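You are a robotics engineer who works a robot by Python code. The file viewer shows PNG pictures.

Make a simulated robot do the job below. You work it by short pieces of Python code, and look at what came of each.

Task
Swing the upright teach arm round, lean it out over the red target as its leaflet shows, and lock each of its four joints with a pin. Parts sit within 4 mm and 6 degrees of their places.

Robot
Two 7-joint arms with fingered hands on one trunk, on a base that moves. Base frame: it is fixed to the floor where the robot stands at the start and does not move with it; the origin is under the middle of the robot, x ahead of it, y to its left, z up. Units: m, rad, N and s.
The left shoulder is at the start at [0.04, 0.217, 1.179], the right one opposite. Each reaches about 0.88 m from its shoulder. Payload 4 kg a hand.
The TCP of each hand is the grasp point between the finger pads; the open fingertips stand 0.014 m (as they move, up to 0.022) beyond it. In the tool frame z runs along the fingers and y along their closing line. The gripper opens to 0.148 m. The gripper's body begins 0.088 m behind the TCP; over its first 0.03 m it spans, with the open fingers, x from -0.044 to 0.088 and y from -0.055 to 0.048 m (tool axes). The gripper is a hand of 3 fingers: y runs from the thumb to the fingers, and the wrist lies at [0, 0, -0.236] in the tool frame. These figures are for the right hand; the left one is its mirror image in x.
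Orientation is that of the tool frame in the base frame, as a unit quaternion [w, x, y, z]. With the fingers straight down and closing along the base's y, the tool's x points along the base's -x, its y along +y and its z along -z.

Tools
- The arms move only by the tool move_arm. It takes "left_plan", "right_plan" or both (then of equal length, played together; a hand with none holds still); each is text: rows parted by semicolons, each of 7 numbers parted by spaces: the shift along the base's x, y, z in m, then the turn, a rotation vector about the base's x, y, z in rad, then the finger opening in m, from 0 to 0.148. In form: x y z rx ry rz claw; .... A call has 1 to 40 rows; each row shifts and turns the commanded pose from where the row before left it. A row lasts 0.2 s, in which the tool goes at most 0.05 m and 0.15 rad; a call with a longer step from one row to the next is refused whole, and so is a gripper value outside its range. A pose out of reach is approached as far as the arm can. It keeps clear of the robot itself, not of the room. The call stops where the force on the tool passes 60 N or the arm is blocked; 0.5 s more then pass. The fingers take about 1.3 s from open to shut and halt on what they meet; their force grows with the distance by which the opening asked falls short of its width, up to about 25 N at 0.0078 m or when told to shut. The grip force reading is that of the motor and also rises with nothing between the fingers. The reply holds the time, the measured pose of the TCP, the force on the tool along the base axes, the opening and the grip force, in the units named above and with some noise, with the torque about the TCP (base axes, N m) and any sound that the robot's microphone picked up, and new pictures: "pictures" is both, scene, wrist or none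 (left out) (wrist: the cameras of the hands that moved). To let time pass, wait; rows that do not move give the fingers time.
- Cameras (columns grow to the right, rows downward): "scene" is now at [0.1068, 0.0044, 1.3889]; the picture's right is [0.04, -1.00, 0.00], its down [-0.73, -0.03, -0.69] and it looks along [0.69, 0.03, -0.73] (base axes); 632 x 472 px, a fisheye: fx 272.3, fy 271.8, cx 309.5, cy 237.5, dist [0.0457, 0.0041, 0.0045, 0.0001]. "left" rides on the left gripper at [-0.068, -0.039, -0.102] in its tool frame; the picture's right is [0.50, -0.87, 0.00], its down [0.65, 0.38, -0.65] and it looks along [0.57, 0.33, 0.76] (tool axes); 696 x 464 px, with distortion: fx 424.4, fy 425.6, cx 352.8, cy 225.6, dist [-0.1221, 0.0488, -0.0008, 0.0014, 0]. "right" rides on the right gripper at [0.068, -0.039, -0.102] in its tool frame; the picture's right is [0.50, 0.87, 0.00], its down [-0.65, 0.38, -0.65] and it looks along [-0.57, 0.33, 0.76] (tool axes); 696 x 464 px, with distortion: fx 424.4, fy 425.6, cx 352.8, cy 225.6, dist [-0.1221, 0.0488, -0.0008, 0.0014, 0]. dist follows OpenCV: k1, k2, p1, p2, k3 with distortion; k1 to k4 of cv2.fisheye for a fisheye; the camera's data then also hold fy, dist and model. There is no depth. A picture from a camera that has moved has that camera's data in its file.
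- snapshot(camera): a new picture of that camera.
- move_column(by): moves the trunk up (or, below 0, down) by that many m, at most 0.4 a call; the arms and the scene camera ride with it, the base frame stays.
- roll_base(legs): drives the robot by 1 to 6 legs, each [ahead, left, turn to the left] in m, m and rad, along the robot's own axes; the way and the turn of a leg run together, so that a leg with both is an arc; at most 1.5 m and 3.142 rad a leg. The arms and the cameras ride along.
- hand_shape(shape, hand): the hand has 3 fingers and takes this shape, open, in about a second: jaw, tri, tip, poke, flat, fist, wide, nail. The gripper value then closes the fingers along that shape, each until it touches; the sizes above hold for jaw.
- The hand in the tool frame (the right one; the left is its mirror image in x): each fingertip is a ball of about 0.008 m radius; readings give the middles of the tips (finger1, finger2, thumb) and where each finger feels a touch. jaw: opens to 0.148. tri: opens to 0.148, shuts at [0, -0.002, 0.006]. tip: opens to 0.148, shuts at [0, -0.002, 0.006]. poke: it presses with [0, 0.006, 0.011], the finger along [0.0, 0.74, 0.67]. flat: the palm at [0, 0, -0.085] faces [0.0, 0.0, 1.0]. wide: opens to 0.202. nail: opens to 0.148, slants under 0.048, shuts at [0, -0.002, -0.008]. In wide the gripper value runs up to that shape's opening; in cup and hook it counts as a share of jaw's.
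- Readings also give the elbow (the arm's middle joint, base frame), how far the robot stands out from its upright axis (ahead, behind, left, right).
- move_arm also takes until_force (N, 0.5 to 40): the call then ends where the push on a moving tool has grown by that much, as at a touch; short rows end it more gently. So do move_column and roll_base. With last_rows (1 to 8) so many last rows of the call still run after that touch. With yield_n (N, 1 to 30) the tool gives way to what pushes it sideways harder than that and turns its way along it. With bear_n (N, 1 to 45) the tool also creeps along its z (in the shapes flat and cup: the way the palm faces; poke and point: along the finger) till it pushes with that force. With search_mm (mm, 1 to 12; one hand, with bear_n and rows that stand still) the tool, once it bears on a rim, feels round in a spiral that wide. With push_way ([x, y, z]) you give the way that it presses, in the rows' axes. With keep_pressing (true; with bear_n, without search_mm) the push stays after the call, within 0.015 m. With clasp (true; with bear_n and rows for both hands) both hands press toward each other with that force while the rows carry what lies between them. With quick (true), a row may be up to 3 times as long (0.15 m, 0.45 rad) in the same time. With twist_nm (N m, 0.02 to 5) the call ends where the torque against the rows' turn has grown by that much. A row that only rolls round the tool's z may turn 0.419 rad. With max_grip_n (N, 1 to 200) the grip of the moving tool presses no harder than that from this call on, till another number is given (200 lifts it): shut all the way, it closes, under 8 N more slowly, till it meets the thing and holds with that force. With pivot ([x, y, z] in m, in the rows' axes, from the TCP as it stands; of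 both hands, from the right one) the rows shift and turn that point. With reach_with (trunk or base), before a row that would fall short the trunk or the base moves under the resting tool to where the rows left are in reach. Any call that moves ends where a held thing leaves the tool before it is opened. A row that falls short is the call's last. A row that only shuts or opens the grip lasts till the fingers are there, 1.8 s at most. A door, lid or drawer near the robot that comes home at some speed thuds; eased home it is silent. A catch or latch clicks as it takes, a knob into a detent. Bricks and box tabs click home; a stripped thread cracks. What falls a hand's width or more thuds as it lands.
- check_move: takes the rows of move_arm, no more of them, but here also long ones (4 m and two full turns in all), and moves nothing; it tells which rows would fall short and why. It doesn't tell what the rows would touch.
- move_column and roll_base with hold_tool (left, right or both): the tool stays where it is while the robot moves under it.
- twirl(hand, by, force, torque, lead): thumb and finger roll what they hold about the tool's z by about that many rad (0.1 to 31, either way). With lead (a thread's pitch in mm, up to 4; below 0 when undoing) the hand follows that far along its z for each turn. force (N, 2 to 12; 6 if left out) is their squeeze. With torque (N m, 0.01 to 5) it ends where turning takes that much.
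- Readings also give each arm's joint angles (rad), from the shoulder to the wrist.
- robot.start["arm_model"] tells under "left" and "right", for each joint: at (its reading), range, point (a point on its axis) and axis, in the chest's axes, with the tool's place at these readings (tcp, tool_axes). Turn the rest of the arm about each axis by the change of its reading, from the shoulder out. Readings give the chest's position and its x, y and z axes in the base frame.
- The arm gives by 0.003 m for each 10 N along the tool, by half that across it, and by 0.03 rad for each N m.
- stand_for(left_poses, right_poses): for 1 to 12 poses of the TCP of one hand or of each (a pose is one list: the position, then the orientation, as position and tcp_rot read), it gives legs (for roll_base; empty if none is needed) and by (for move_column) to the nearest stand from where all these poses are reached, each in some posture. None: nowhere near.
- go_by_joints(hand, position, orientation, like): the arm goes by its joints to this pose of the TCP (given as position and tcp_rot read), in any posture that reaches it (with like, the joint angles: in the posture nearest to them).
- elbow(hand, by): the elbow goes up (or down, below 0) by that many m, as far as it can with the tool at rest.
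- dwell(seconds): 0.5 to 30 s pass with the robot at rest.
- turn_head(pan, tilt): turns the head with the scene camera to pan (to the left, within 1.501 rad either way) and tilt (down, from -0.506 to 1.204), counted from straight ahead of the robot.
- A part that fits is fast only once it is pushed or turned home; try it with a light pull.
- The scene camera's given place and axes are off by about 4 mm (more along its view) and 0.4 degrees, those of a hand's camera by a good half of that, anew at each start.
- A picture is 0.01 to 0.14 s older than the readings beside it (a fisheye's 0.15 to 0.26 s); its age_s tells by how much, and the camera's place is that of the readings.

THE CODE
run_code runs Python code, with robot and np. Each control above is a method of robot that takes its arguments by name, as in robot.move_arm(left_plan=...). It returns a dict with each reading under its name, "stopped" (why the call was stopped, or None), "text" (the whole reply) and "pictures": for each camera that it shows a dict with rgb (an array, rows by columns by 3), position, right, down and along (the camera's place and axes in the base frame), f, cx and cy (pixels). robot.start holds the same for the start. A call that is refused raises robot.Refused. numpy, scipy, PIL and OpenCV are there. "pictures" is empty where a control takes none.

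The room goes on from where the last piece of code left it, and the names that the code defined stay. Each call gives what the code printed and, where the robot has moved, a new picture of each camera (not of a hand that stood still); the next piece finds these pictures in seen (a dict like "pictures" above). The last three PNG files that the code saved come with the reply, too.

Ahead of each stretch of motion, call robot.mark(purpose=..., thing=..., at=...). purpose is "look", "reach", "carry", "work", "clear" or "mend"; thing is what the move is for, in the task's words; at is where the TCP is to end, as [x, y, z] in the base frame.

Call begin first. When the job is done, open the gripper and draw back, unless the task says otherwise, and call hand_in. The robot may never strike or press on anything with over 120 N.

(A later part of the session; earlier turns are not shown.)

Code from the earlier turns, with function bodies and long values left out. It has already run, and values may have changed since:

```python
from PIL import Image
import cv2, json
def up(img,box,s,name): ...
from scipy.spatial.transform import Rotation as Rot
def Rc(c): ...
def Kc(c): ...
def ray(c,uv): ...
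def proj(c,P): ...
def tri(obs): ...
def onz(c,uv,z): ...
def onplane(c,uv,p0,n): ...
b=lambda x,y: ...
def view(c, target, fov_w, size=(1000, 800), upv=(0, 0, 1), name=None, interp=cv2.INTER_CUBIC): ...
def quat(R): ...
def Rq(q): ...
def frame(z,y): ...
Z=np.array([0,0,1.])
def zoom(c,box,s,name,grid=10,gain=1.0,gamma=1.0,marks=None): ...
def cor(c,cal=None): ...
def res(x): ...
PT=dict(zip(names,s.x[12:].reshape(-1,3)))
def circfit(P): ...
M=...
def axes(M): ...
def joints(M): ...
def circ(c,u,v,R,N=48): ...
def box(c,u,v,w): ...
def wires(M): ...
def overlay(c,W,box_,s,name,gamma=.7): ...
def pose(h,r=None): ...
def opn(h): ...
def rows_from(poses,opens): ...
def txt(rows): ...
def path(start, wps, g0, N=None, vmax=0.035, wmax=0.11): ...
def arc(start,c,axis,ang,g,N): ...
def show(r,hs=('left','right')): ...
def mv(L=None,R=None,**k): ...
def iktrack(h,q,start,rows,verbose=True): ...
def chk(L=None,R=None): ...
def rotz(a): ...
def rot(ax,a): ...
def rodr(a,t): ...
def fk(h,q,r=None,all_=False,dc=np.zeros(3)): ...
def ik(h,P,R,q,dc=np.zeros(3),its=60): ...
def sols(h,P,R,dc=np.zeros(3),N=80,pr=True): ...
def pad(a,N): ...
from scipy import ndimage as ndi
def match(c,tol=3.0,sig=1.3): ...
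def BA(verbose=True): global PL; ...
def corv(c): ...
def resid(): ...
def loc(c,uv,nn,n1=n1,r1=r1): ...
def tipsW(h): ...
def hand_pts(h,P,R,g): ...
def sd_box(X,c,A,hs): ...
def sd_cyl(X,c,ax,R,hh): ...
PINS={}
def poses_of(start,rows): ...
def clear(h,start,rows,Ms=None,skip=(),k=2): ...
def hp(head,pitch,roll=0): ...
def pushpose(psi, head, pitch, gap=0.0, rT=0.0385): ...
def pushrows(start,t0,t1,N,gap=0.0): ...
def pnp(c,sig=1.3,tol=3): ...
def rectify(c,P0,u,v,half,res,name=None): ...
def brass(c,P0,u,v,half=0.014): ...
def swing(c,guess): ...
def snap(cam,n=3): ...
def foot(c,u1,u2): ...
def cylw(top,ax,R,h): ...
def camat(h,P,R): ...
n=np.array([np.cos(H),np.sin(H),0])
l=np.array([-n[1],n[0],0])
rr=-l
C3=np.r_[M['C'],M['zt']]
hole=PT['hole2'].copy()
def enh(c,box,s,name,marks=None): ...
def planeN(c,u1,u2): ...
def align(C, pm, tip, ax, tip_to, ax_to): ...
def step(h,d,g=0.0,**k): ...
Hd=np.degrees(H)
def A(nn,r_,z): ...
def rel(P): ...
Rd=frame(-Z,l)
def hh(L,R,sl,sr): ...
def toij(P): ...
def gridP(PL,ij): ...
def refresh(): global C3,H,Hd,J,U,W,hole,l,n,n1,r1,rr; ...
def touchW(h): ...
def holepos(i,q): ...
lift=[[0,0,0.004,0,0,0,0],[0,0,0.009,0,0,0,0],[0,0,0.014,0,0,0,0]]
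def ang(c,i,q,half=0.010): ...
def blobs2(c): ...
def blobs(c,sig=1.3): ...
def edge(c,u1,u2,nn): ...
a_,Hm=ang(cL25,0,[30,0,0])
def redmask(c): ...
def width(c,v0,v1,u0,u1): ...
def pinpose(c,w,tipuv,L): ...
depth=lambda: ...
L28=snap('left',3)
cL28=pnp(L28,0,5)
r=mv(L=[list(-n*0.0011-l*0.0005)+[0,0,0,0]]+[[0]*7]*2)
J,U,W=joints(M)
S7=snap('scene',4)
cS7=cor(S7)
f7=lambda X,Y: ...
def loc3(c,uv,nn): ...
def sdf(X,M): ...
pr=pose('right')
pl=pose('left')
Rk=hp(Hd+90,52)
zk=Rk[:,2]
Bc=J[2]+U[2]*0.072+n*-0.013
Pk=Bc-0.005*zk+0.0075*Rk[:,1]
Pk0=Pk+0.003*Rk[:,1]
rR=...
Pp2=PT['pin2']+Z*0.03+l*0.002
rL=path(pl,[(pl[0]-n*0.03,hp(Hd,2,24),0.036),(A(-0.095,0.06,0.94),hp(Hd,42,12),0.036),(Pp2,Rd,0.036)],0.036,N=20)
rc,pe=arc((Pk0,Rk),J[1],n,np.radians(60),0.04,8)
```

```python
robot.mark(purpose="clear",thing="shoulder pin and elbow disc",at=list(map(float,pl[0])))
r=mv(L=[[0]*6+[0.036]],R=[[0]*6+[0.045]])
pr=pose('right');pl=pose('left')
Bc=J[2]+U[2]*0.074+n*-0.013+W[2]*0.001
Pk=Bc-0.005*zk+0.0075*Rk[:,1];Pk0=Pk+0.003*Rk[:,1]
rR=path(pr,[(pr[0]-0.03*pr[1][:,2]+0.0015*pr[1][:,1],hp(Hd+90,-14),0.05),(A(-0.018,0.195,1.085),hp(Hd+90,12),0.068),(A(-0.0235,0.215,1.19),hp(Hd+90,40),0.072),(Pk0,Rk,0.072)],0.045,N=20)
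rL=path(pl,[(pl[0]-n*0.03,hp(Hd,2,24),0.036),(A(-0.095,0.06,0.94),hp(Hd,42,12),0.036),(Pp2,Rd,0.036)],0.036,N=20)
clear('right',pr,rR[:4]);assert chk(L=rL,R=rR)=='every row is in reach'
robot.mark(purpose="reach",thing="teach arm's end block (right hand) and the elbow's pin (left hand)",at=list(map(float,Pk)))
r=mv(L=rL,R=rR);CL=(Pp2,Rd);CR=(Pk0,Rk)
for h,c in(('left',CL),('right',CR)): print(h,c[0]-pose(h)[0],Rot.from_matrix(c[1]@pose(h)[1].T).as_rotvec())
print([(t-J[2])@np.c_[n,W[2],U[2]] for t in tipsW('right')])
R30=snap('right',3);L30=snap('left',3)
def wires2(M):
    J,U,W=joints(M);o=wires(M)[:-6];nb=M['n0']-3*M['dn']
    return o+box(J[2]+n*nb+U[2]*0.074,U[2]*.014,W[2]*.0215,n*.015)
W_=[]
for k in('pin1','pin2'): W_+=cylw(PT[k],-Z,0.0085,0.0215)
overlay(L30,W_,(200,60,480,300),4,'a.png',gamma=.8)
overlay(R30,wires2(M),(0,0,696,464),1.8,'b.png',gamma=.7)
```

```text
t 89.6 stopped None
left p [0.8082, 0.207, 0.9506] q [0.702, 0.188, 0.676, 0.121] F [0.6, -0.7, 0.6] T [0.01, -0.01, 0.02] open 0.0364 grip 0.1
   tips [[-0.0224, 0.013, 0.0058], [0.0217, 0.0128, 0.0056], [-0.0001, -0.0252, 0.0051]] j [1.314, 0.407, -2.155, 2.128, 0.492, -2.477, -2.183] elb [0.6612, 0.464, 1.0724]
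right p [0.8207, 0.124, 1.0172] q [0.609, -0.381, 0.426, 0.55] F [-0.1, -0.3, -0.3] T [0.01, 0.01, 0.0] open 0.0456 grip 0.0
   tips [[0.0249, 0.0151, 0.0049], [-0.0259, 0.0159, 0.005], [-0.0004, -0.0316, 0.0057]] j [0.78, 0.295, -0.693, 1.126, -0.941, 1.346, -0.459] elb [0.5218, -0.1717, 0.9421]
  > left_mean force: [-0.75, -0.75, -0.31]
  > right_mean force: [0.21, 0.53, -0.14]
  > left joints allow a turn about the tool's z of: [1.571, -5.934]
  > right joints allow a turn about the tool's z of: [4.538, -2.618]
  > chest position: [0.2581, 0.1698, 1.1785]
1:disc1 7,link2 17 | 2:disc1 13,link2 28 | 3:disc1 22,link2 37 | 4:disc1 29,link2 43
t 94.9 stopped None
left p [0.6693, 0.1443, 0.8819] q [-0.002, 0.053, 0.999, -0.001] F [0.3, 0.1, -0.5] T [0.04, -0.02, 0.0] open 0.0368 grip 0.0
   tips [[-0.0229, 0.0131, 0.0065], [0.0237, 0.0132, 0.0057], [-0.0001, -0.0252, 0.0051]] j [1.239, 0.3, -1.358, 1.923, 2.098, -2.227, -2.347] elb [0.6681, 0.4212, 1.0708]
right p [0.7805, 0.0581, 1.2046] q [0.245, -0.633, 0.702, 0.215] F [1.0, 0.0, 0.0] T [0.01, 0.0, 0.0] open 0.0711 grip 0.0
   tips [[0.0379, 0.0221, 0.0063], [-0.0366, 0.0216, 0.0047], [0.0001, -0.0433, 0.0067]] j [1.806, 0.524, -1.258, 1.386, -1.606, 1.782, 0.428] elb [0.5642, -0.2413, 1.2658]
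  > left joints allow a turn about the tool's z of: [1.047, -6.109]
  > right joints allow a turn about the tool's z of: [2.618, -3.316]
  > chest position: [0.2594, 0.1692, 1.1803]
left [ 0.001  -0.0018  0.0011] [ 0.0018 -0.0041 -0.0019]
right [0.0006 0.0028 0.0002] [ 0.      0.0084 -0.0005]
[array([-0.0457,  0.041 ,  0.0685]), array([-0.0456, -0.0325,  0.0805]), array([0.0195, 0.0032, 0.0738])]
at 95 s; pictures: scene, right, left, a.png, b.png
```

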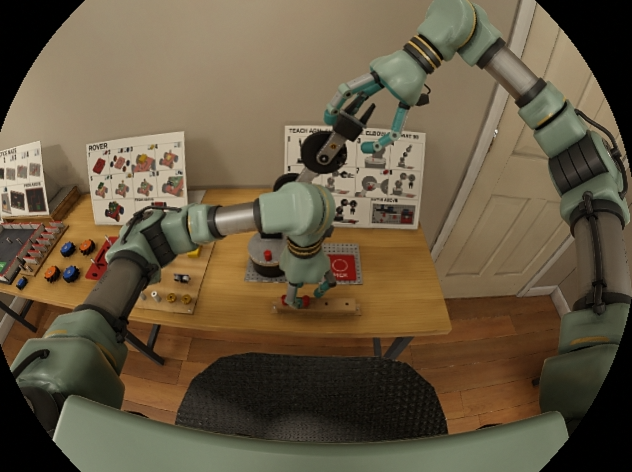

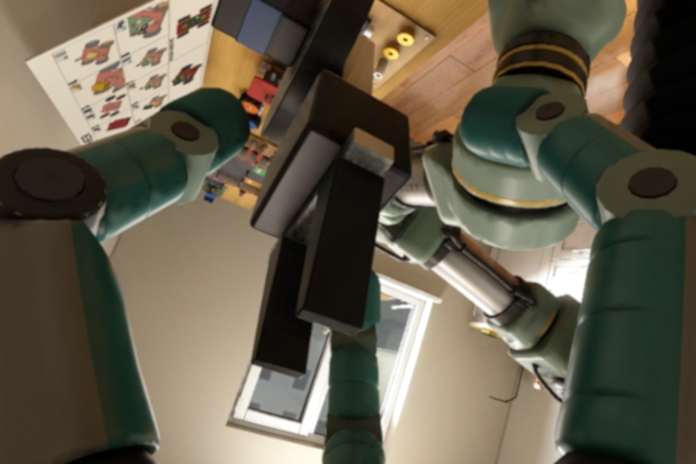

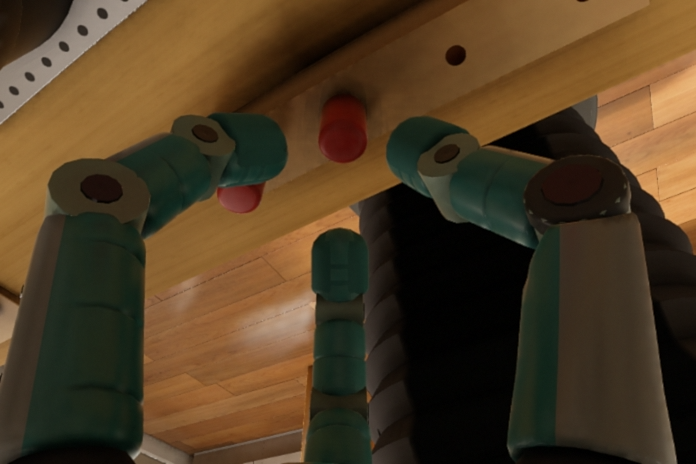

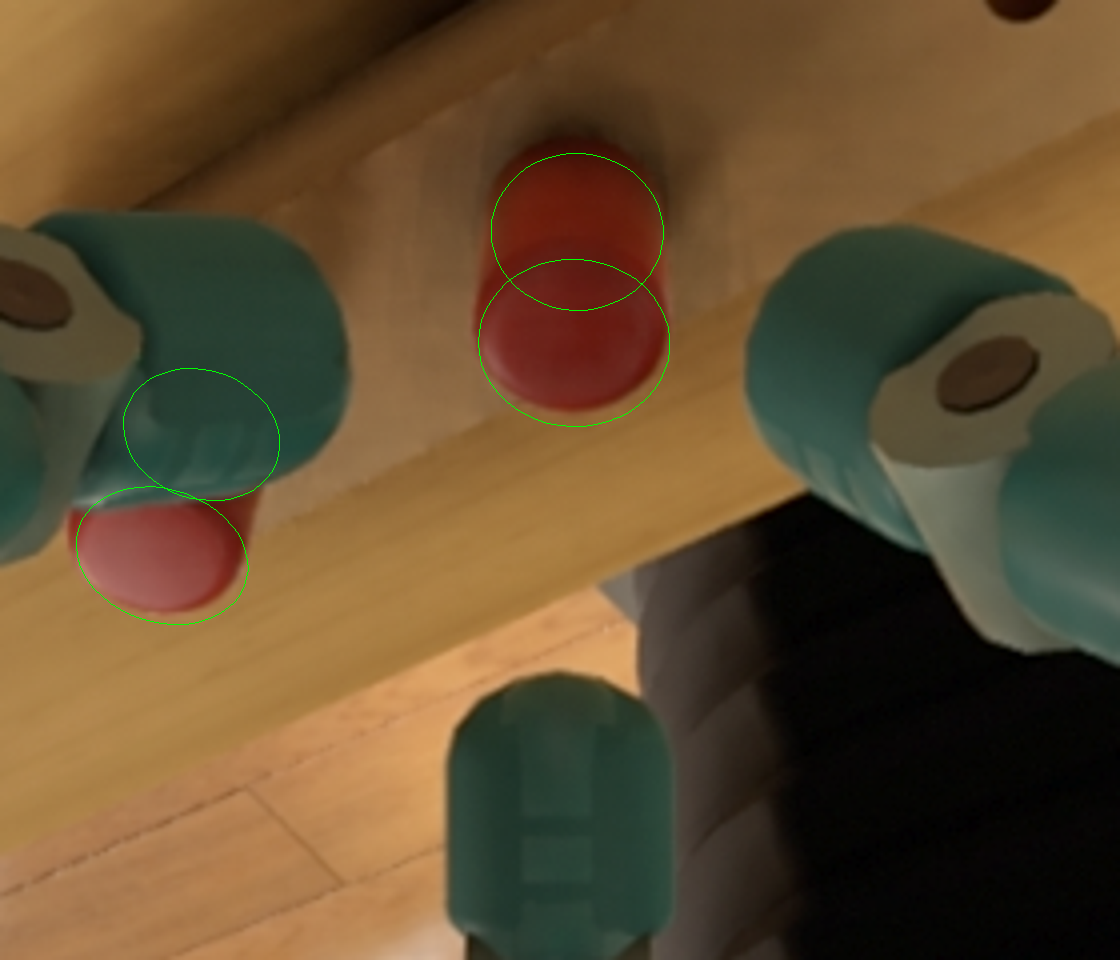

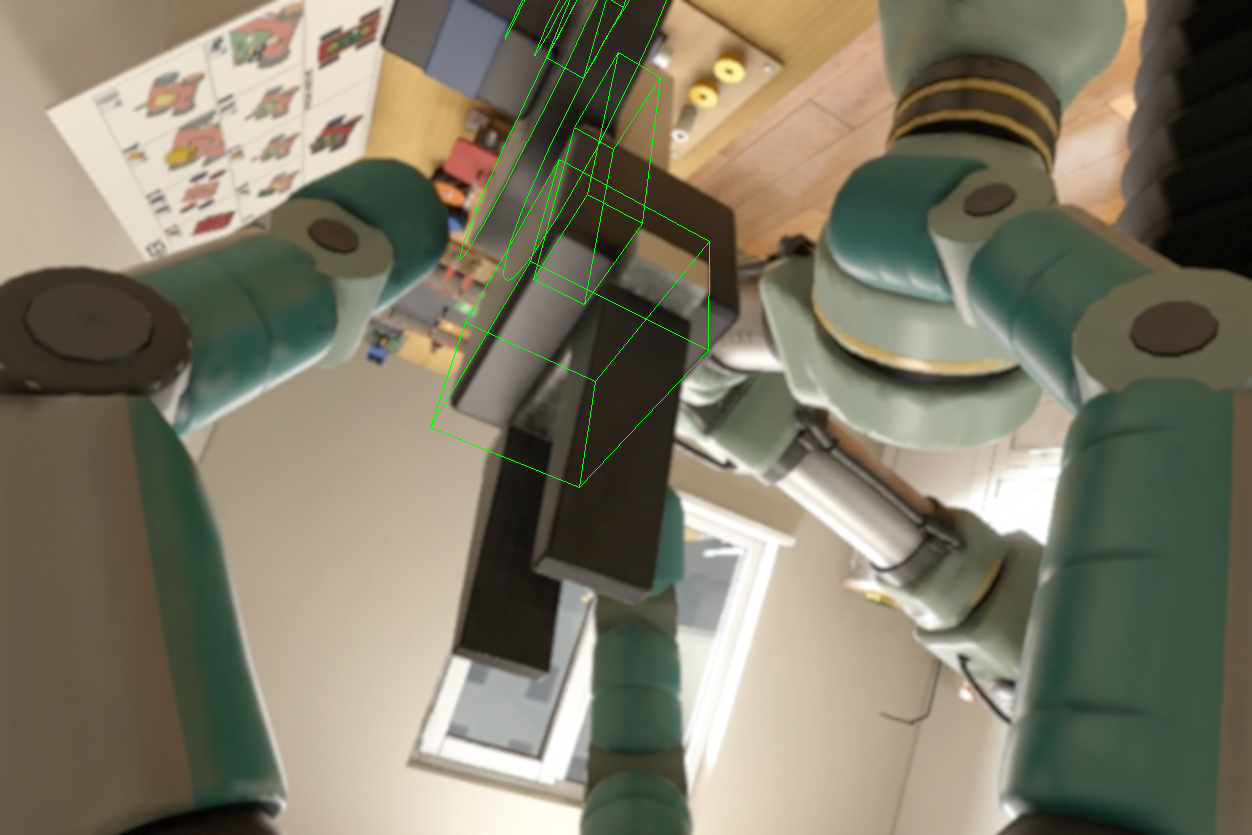

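```python
dR=0.002*n
dL=0.003*n-0.003*l+Z*(0.849-pose('left')[0][2])
rL=[list(np.r_[dL[:2]*0.7,dL[2]*0.25])+[0,0,0,0.036],list(np.r_[dL[:2]*0.3,dL[2]*0.35])+[0,0,0,0.035],[0,0,dL[2]*0.28,0,0,0,0.034],[0,0,dL[2]*0.12,0,0,0,0.034]]+[[0]*7]*4
rR=[list(dR/2)+[0,0,0,0.062],list(dR/2)+[0,0,0,0.055]]+[[0]*7]*6
r=mv(L=rL,R=rR,max_grip_n=25);CL=(CL[0]+dL,Rd);CR=(CR[0]+dR,CR[1])
print([None if t is None else (t-J[2])@np.c_[n,W[2],U[2]] for t in touchW('right')]);print([None if t is None else (t-PT['pin2'])@np.c_[n,l,Z] for t in touchW('left')])
L31=snap('left',3);zoom(L31,(240,90,450,300),4,'a.png',20,gamma=.7)
```

```text
t 97.9 stopped None
left p [0.673, 0.1406, 0.8483] q [-0.002, 0.053, 0.999, -0.001] F [-0.3, 0.2, -0.3] T [0.0, 0.04, 0.01] open 0.0127 grip 17.7
   tips [[-0.0118, 0.0061, 0.005], [0.013, 0.0076, 0.0063], [-0.0007, -0.0124, 0.0049]] j [1.155, 0.288, -1.351, 1.878, 2.0, -2.215, -2.405] elb [0.6544, 0.4182, 1.0453]
right p [0.7834, 0.0585, 1.2046] q [0.243, -0.635, 0.701, 0.216] F [-1.4, 0.1, -0.2] T [0.03, -0.07, -0.05] open 0.0348 grip 24.9
   tips [[0.0067, 0.0138, -0.0003], [-0.0055, 0.0134, 0.0002], [-0.0002, -0.0282, 0.0065]] j [1.806, 0.518, -1.26, 1.375, -1.607, 1.782, 0.422] elb [0.5648, -0.2438, 1.2663]
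  > left_mean force: [-0.15, 0.05, 0.11]
  > left_touch: [[-0.0069, 0.0053, 0.005], [0.0089, 0.0063, 0.006], [0.0008, -0.0074, 0.0043]]
  > right_mean force: [-1.84, 0.62, -0.03]
  > right_touch: [[0.0056, 0.0076, 0.0013], [-0.0044, 0.0081, 0.0011], [-0.0001, -0.0236, 0.0057]]
  > left joints allow a turn about the tool's z of: [0.873, -5.76]
  > right joints allow a turn about the tool's z of: [2.618, -3.316]
  > chest position: [0.2593, 0.1695, 1.1803]
[array([-0.0285,  0.0091,  0.0778]), array([-0.0291, -0.0008,  0.0793]), array([0.0026, 0.0026, 0.0743])]
[array([ 0.0098,  0.0057, -0.0098]), array([-0.006 ,  0.0067, -0.0107]), array([ 0.0021, -0.007 , -0.009 ])]
at 98 s; pictures: scene, right, left, a.png
```

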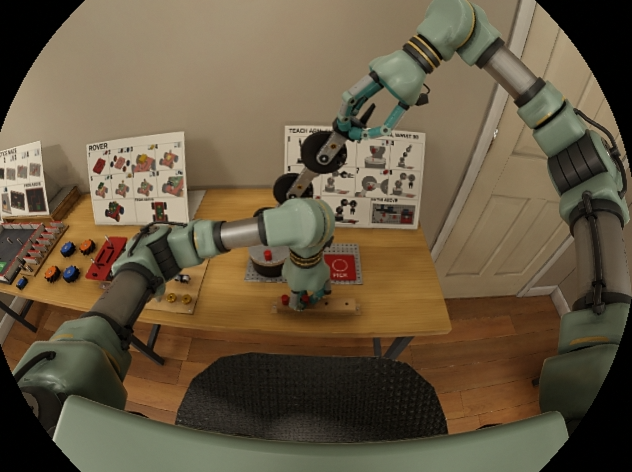

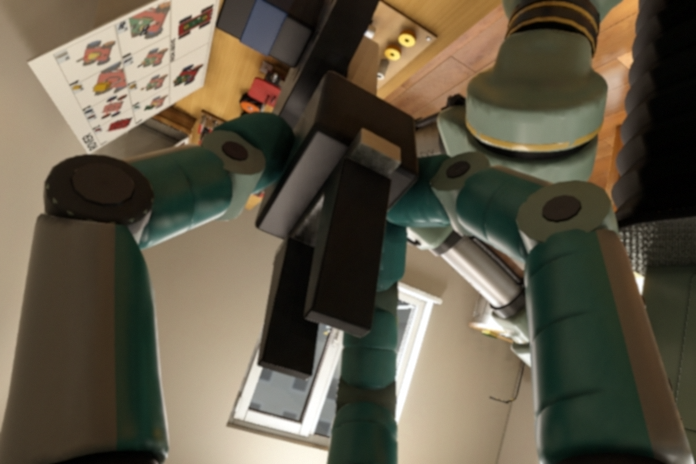

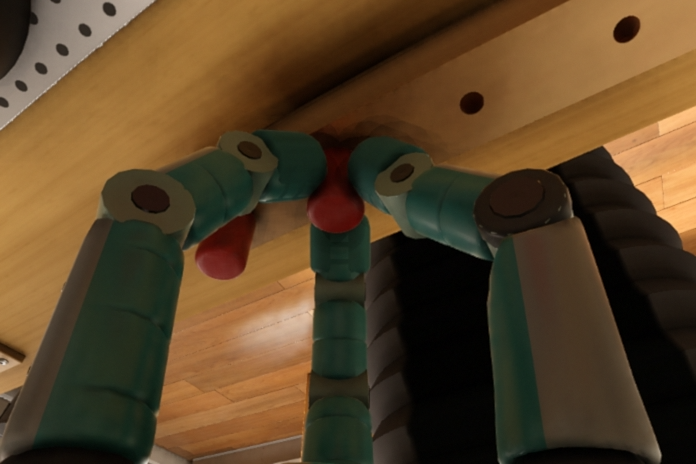

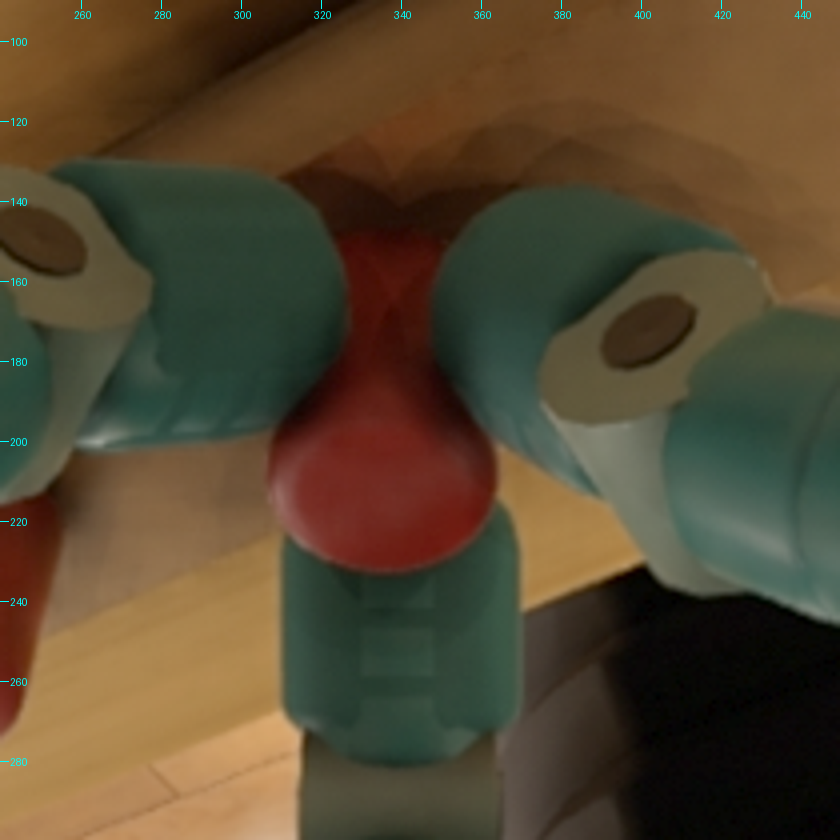

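```python
PINS.pop('pin2')
H2,M60=holepos(1,[30,60,0]);print(rel(H2))
Rs=hp(Hd,0,0)
Ppre=H2-n*(0.039+0.022)
P1=CL[0]+Z*0.027
rL=lift+path((P1,Rd),[(P1+Z*0.04,hp(Hd,82),0),(A(-0.105,0.085,0.99),hp(Hd,40,0),0),(Ppre,Rs,0)],0,N=18)
rc,pe=arc(CR,J[1],n,np.radians(57),0.0,21)
u=np.arange(1,22)/21;Ms=[]
for s_ in (0.5*u+0.5*(3*u*u-2*u**3))*57:
    m=dict(M);m['q']=np.radians([30,s_,0]);Ms.append(m)
clear('left',CL,rL,Ms);hh(rL,[x[:6]+[0.04] for x in rc],CL,CR)
clear('right',CR,[x[:6]+[0.04] for x in rc],Ms,skip=('block',))
ins=[list(n*0.011)+[0,0,0,0.015]]*4
clear('left',(Ppre,Rs),ins,M60,k=4)
print(chk(L=rL+ins,R=pad(rc,25)))
```

```text
[-0.006   0.0921  1.0342]
1:rack 9,pin1 24 | 2:rack 18,pin1 27 | 3:pin1 32,rack 32 | 4:pin1 42,rack 49 | 5:pin1 57,link2 66 | 6:link3 67,pin1 67 | 7:link3 65,disc2 71 | 8:link3 68,link2 79 | 9:link3 74,link2 87 | 10:link3 81,link2 92 | 11:link3 90,link2 91 | 12:link2 90,link3 99 | 13:link2 85,disc1 95 | 14:link2 79,disc1 90 | 15:link2 72,disc1 85 | 16:link2 66,disc1 80 | 17:link2 61,disc1 75 | 18:link2 57,disc1 71 | 19:link2 53,disc2 67 | 20:link2 50,disc2 62 | 21:link2 47,disc2 59
hand to hand [71, 67, 62, 72, 89, 107, 100, 97, 99, 104, 108, 115, 123, 131, 136, 131, 127, 123, 119, 116, 114]
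1:link3 10,claw 11 | 2:link3 10,claw 11 | 3:link3 10,claw 11 | 4:link3 10,claw 11 | 5:link3 10,claw 11 | 6:link3 10,claw 11 | 7:link3 10,claw 11 | 8:link3 10,claw 11 | 9:link3 10,claw 11 | 10:link3 10,claw 11 | 11:link3 10,claw 11 | 12:link3 10,claw 11 | 13:link3 10,claw 11 | 14:link3 10,claw 11 | 15:link3 10,claw 11 | 16:link3 10,claw 11 | 17:link3 10,claw 11 | 18:link3 10,claw 11 | 19:link3 10,claw 11 | 20:link3 10,claw 11 | 21:link3 10,claw 11
1:link2 36,disc2 45,disc1 50,link1 51 | 2:link2 25,disc2 37,disc1 39,link1 40 | 3:link2 14,disc1 28,disc2 29,link1 30 | 4:link2 3,disc1 17,link1 20,disc2 22
every row is in reach
at 98 s; pictures: scene
```

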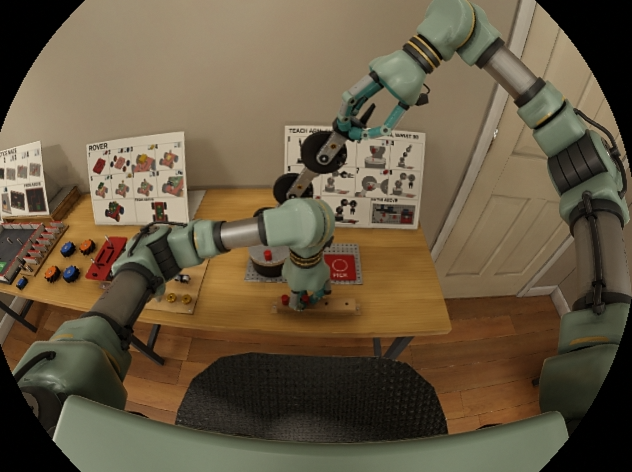

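```python
robot.mark(purpose="work",thing="teach arm (bend the elbow to 60, right hand); left hand carries the elbow's pin",at=list(map(float,pe[0])))
r=mv(L=pad(rL,23),R=pad(rc,23));CL=(Ppre,Rs);CR=pe
for h,c in(('left',CL),('right',CR)): print(h,c[0]-pose(h)[0],Rot.from_matrix(c[1]@pose(h)[1].T).as_rotvec())
L32=snap('left',4);cL32=pnp(L32,0,5)
a_,Hm=ang(cL32,1,[30,55,0],0.012)
m=dict(M);m['q']=np.radians([30,a_,0])
overlay(cL32,wires2(m)+cylw(PINS['P1'][0]-n*0.011,n,0.0087,0.022)+cylw(hole+Z*0.022,-Z,0.0087,0.022),(0,0,696,464),1.8,'a.png',gamma=.8)
z32=zoom(L32,(240,30,450,250),5,'b.png',20,gamma=.6)
overlay(snap('scene',4),wires2(m),(240,130,420,280),6,'c.png',gamma=.8)
```

```text
t 103.2 stopped None
left p [0.7467, 0.1358, 1.0335] q [0.703, 0.034, 0.71, -0.035] F [0.1, -1.0, -0.2] T [0.01, -0.01, 0.0] open 0.0127 grip 17.6
   tips [[-0.0112, 0.0066, 0.006], [0.0144, 0.0067, 0.0063], [-0.0007, -0.0124, 0.0049]] j [1.972, -0.346, -2.571, 2.316, 1.871, -2.847, -0.438] elb [0.6232, 0.205, 1.2915]
right p [0.7722, -0.0397, 1.042] q [0.55, -0.452, 0.503, 0.49] F [0.7, 0.5, -0.2] T [0.01, 0.05, -0.12] open 0.0347 grip 24.9
   tips [[0.006, 0.012, 0.0002], [-0.0063, 0.0115, -0.0003], [-0.0002, -0.0282, 0.0065]] j [0.841, 0.738, -0.744, 1.328, -0.948, 1.468, -0.335] elb [0.4642, -0.3038, 1.0056]
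  > left_mean force: [-0.01, 0.06, -0.29]
  > left_touch: [[-0.0071, 0.0056, 0.005], [0.0089, 0.0065, 0.0057], [0.0017, -0.0066, 0.0048]]
  > right_mean force: [1.11, 1.12, -0.02]
  > right_touch: [[0.0056, 0.008, 0.0003], [-0.0038, 0.0084, 0.0005], [-0.0002, -0.0243, 0.0053]]
  > left joints allow a turn about the tool's z of: [0.0, 0.0]
  > right joints allow a turn about the tool's z of: [4.189, -2.793]
  > chest position: [0.2585, 0.1686, 1.18]
left [-0.0013 -0.0002  0.0007] [ 0.0009 -0.01   -0.009 ]
right [0.0006 0.0036 0.0009] [0.0023 0.004  0.0047]
match 40 39 off [ 0.8987 -0.0129]
dv [-0.65  0.15 -0.05  0.29 -0.3  -0.42] rms 0.07
joint 1 angle 58.42 radius 0.0328 ring 5.5 [-0.006   0.095   1.0351]
at 103 s; pictures: scene, right, left, a.png, b.png, c.png
```

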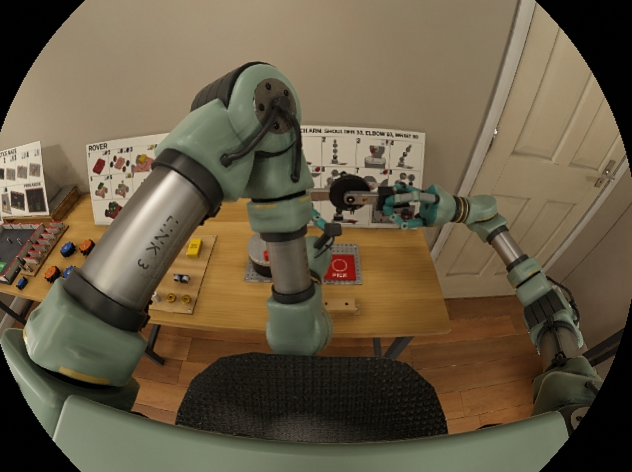

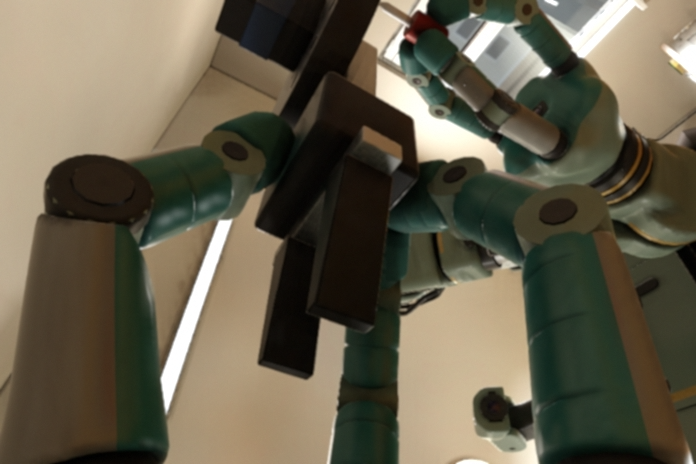

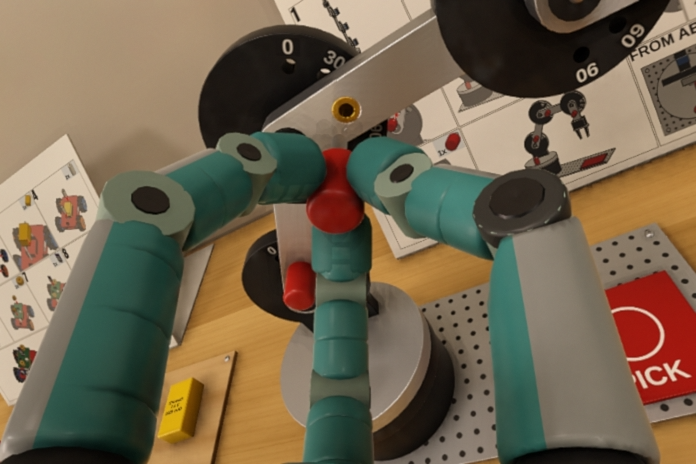

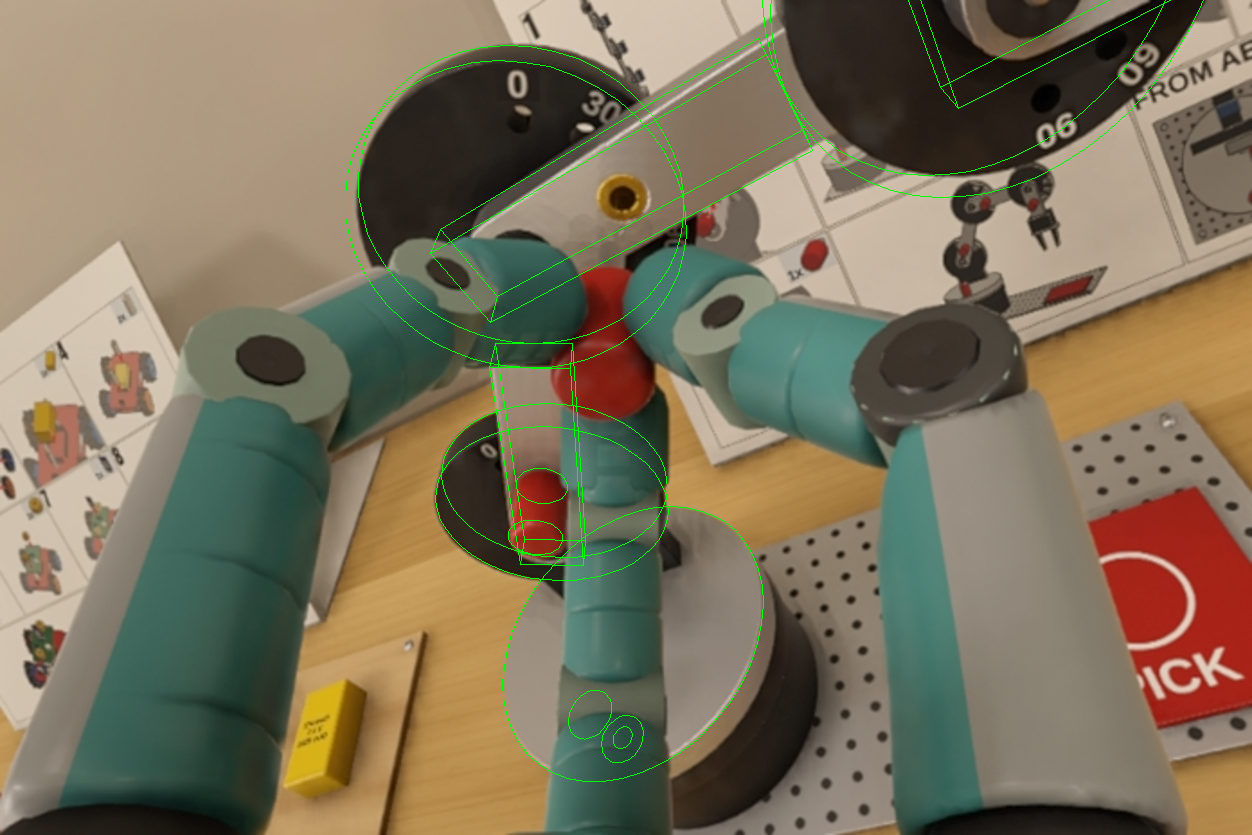

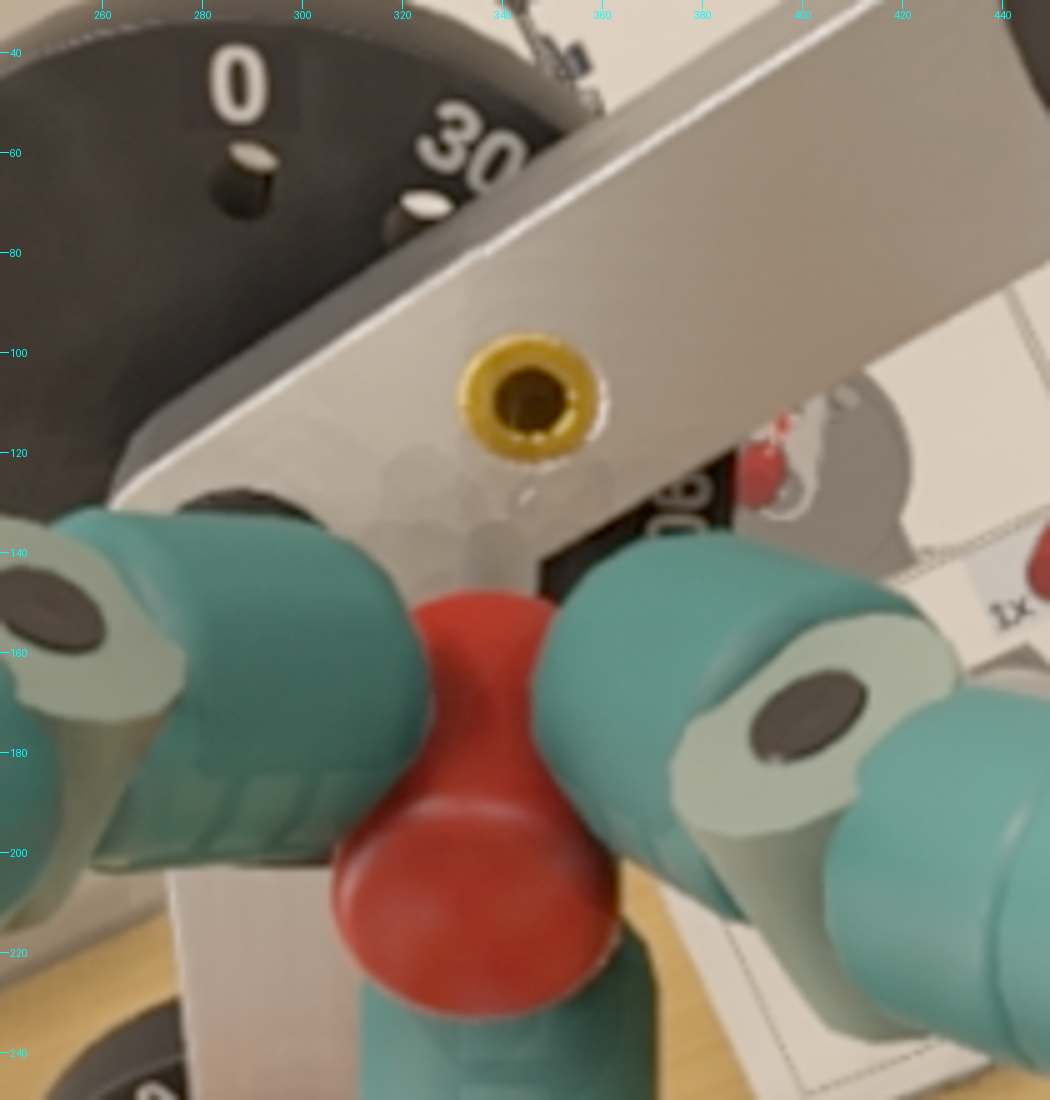

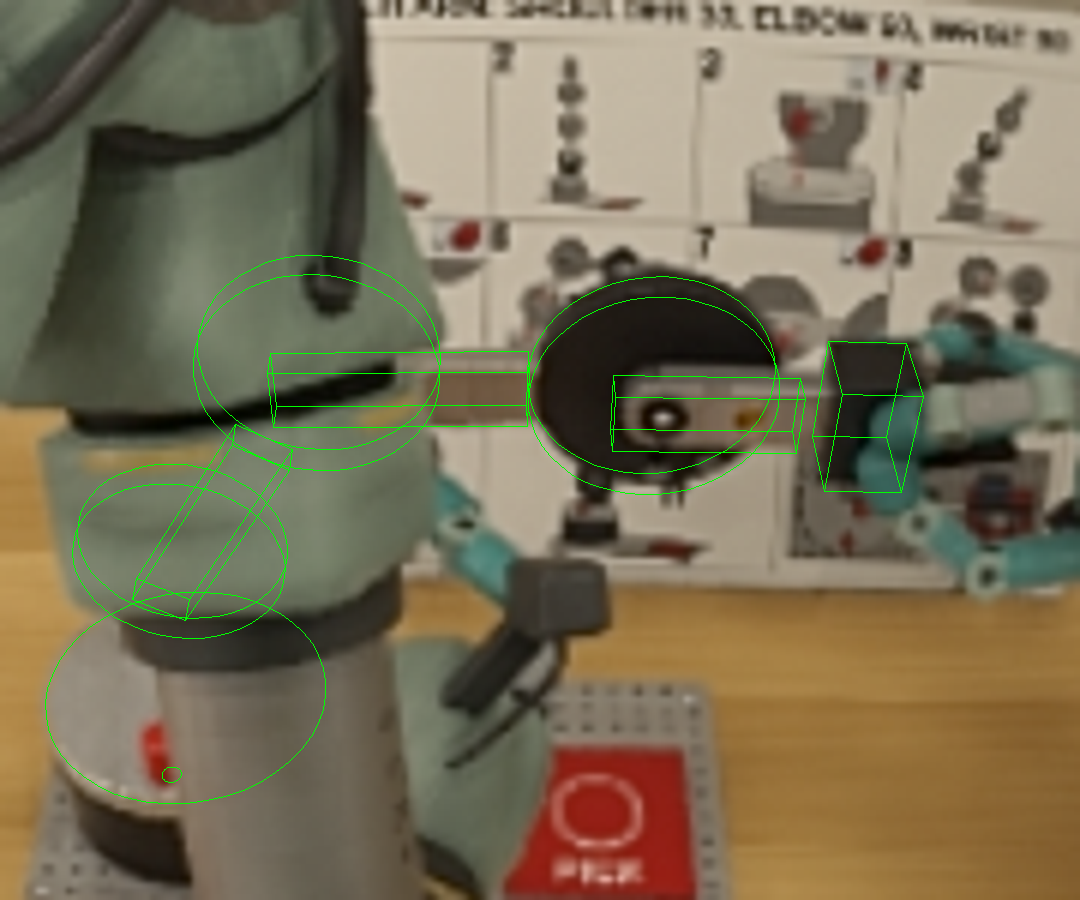

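```python
print('link2 top',edge(cL32,z32(862,8),z32(135,478),-0.006),'bottom',edge(cL32,z32(1050,263),z32(540,565),-0.006))
def rz(P): return np.round(rel(P)[1:],4)
h0=onplane(cL32,z32(243,187),C3+n*0.008,n);print('hole0',rz(h0),'model',rz(J[1]+U[0]*0.03))
im,A_,B_=rectify(cL32,A(0.0075,0.055,1.0),rr,Z,0.09,0.00016);Image.fromarray((255*(im/255.)**.6).astype(np.uint8)).save('a.png')
fa=lambda X,Y:np.array([0.055+(X-562.5)*0.00016,1.0-(Y-562.5)*0.00016])
zr=zoom(R32:=snap('right',3),(320,0,480,110),7,'b.png',10,gamma=.7)
```

```text
link2 top 86.1947296469788 bottom 85.37664451091099
hole0 [0.0802 1.0585] model [0.0771 1.0602]
at 103 s; pictures: a.png, b.png
```

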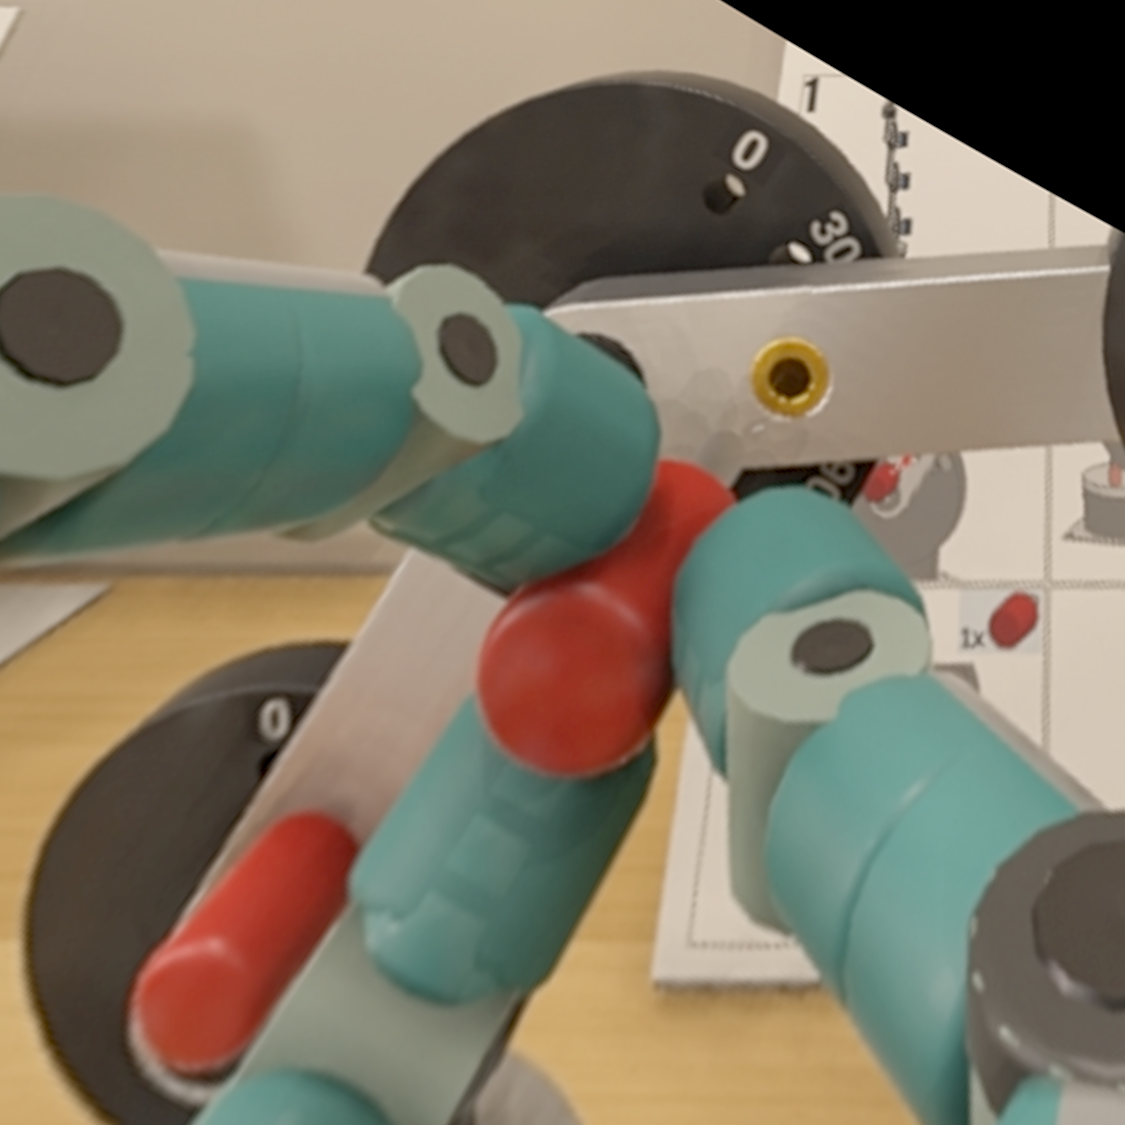

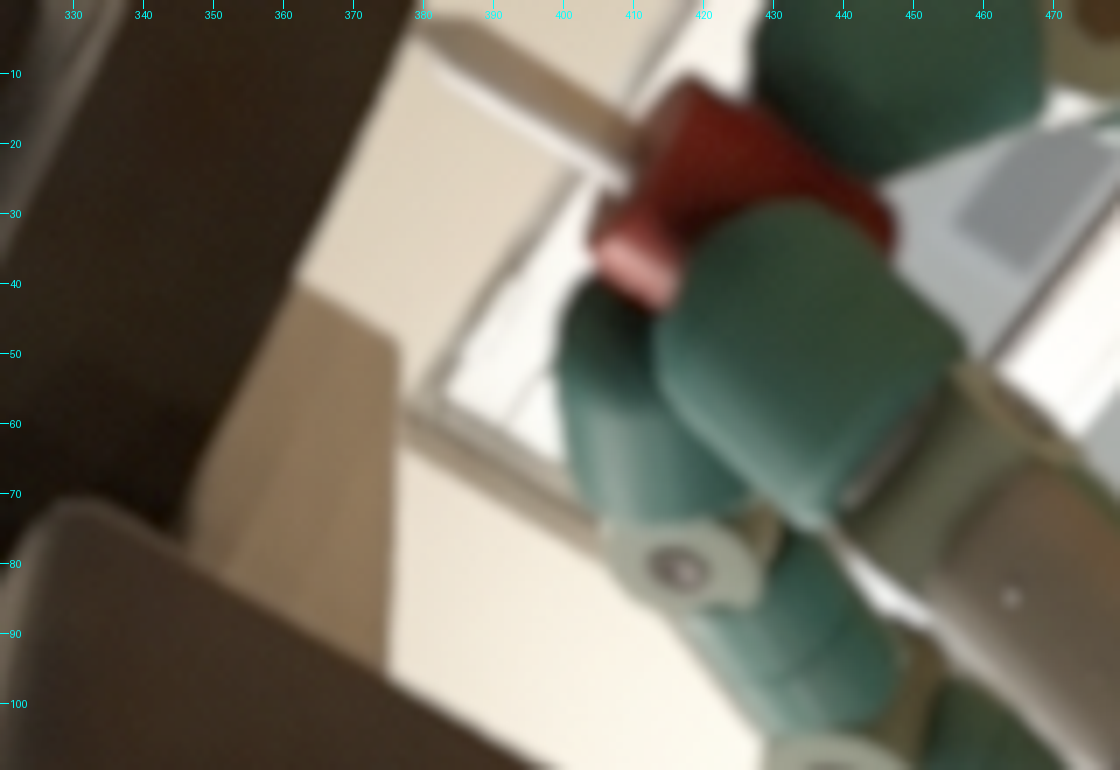

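```python
q0=31.3
m=dict(M);m['q']=np.radians([q0,54.5,0]);Jm,Um,Wm=joints(m);print(rz(Jm[1]),rz(Jm[1]+Um[1]*0.03),rz(Hm))
rc,pe=arc(CR,Jm[1],n,np.radians(5.1),0.0,3)
r=mv(R=rc+[[0]*7]*2);CR=pe
L33=snap('left',4);cL33=pnp(L33,0,5)
a_,Hm=ang(cL33,1,[q0,60,0],0.012)
def edgefit(c,P0,u,w,nn,a0,a1,off,half=0.004):
    # strongest edge near the line P0+off*w+a*u on the plane nn; returns angle and offset
    P0=P0+n*(nn-(P0-C3)@n);a=np.linspace(a0,a1,30);b=np.arange(-half,half,0.0001)
    X=P0+a[:,None,None]*u+(off+b)[None,:,None]*w
    uv=proj(c,X.reshape(-1,3)).reshape(len(a),len(b),2).astype(np.float32)
    im=cv2.remap(c['rgb'].astype(np.float32),uv[...,0],uv[...,1],cv2.INTER_CUBIC)
    g=np.linalg.norm(ndi.gaussian_filter1d(im,3,axis=1,order=1),axis=2);e=b[g[:,5:-5].argmax(1)+5]
    ok=np.ones(len(a),bool)
    for i in range(4):
        k=np.polyfit(a[ok],e[ok],1);res=np.abs(np.polyval(k,a)-e);ok=res<=max(np.percentile(res,70),0.00015)
    return np.degrees(np.arctan2(u@rr,u[2])+np.arctan(k[0])),off+np.polyval(k,(a0+a1)/2),res[ok].std()
m['q']=np.radians([q0,60,0]);Jm,Um,Wm=joints(m)
print('link2',edgefit(cL33,Jm[1],Um[1],Wm[1],-0.006,0.025,0.07,0.013),edgefit(cL33,Jm[1],Um[1],Wm[1],-0.006,0.0,0.07,-0.013),'link1',edgefit(cL33,Jm[0],Um[0],Wm[0],0.007,0.03,0.08,-0.013))
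z33=zoom(L33,(240,30,450,250),5,'b.png',20,gamma=.6,marks=[proj(cL33,Jm[1]+Um[0]*0.03+n*0.008),proj(cL33,Jm[1]+Um[1]*0.03-n*0.006)])
```

```text
[0.0646 1.0328] [0.0945 1.035 ] [0.095  1.0351]
t 104.3 stopped None
right p [0.7722, -0.0403, 1.0258] q [0.572, -0.427, 0.48, 0.51] F [1.2, -0.8, 0.5] T [-0.06, 0.05, -0.12] open 0.0347 grip 25.4
   tips [[0.006, 0.012, 0.0002], [-0.0063, 0.0115, -0.0003], [-0.0002, -0.0282, 0.0065]] j [0.784, 0.696, -0.717, 1.269, -0.906, 1.51, -0.435] elb [0.4633, -0.2935, 0.9904]
  > left_mean force: [0.18, 0.15, 0.17]
  > left_touch: [[-0.0069, 0.006, 0.0048], [0.0087, 0.007, 0.0063], [0.0014, -0.0072, 0.0057]]
  > right_mean force: [1.59, -0.33, -0.06]
  > right_touch: [[0.0043, 0.0078, 0.0009], [-0.0039, 0.0085, 0.0012], [0.0003, -0.0238, 0.006]]
  > right joints allow a turn about the tool's z of: [4.363, -2.618]
  > chest position: [0.2581, 0.1684, 1.18]
match 42 41 off [0.6413 0.1887]
dv [-0.52  0.07  0.11  0.38  0.1  -0.43] rms 0.09
joint 1 angle 59.04 radius 0.0304 ring 5.5 [-0.006   0.0949  1.0326]
link2 (np.float64(90.18077209367213), np.float64(0.011928431008040148), np.float64(3.945868018768213e-05)) (np.float64(91.37399098206728), np.float64(-0.013488472314140751), np.float64(8.319910602076374e-05)) link1 (np.float64(31.8445110816151), np.float64(-0.013315516306082078), np.float64(4.397999208258026e-05))
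at 104 s; pictures: scene, right, b.png
```

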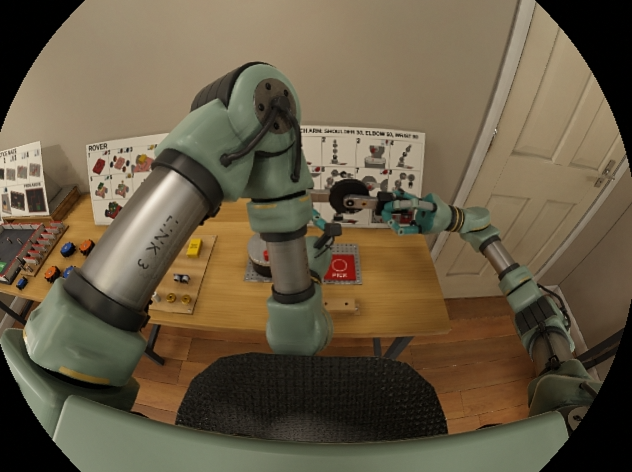

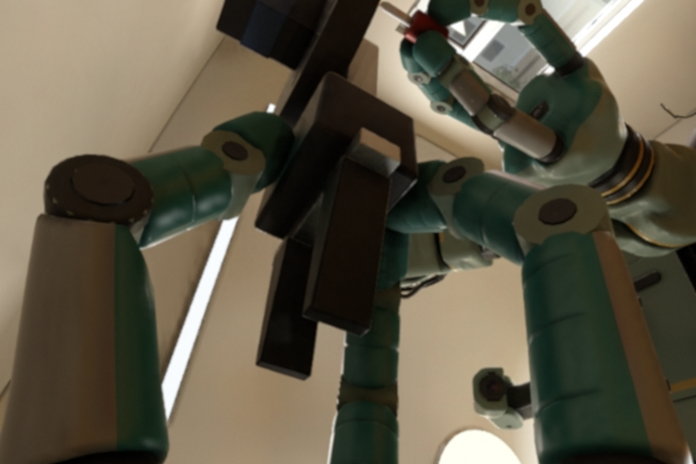

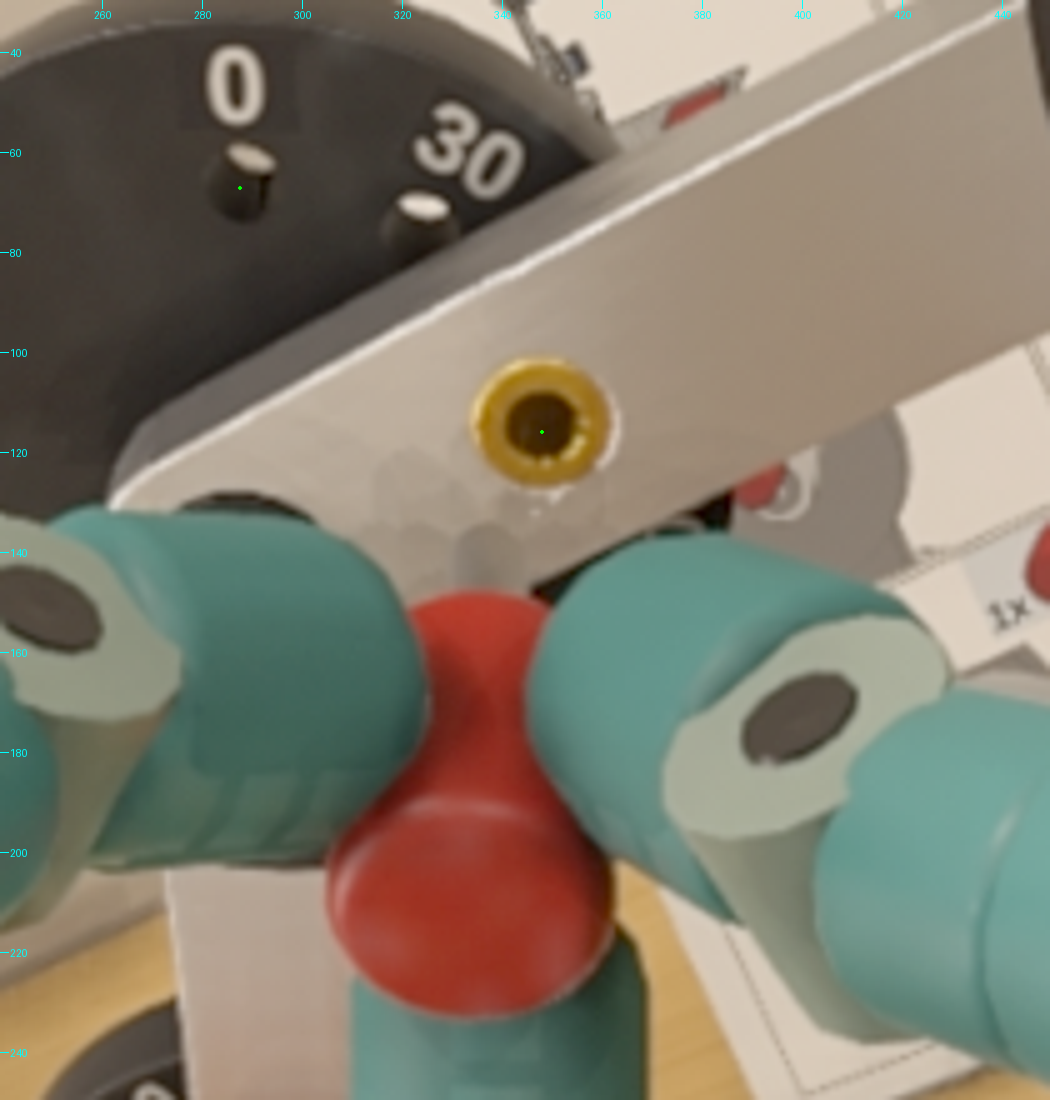

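```python
R33=snap('right',3)
el=enh(L33,(315,120,360,160),20,'a.png');er=zoom(R33,(365,0,455,50),13,'b.png',10,gamma=.9)
print(width(L33,203,214,290,375))
```

```text
[ 57.2648 333.161  208.    ]
at 104 s; pictures: a.png, b.png
```

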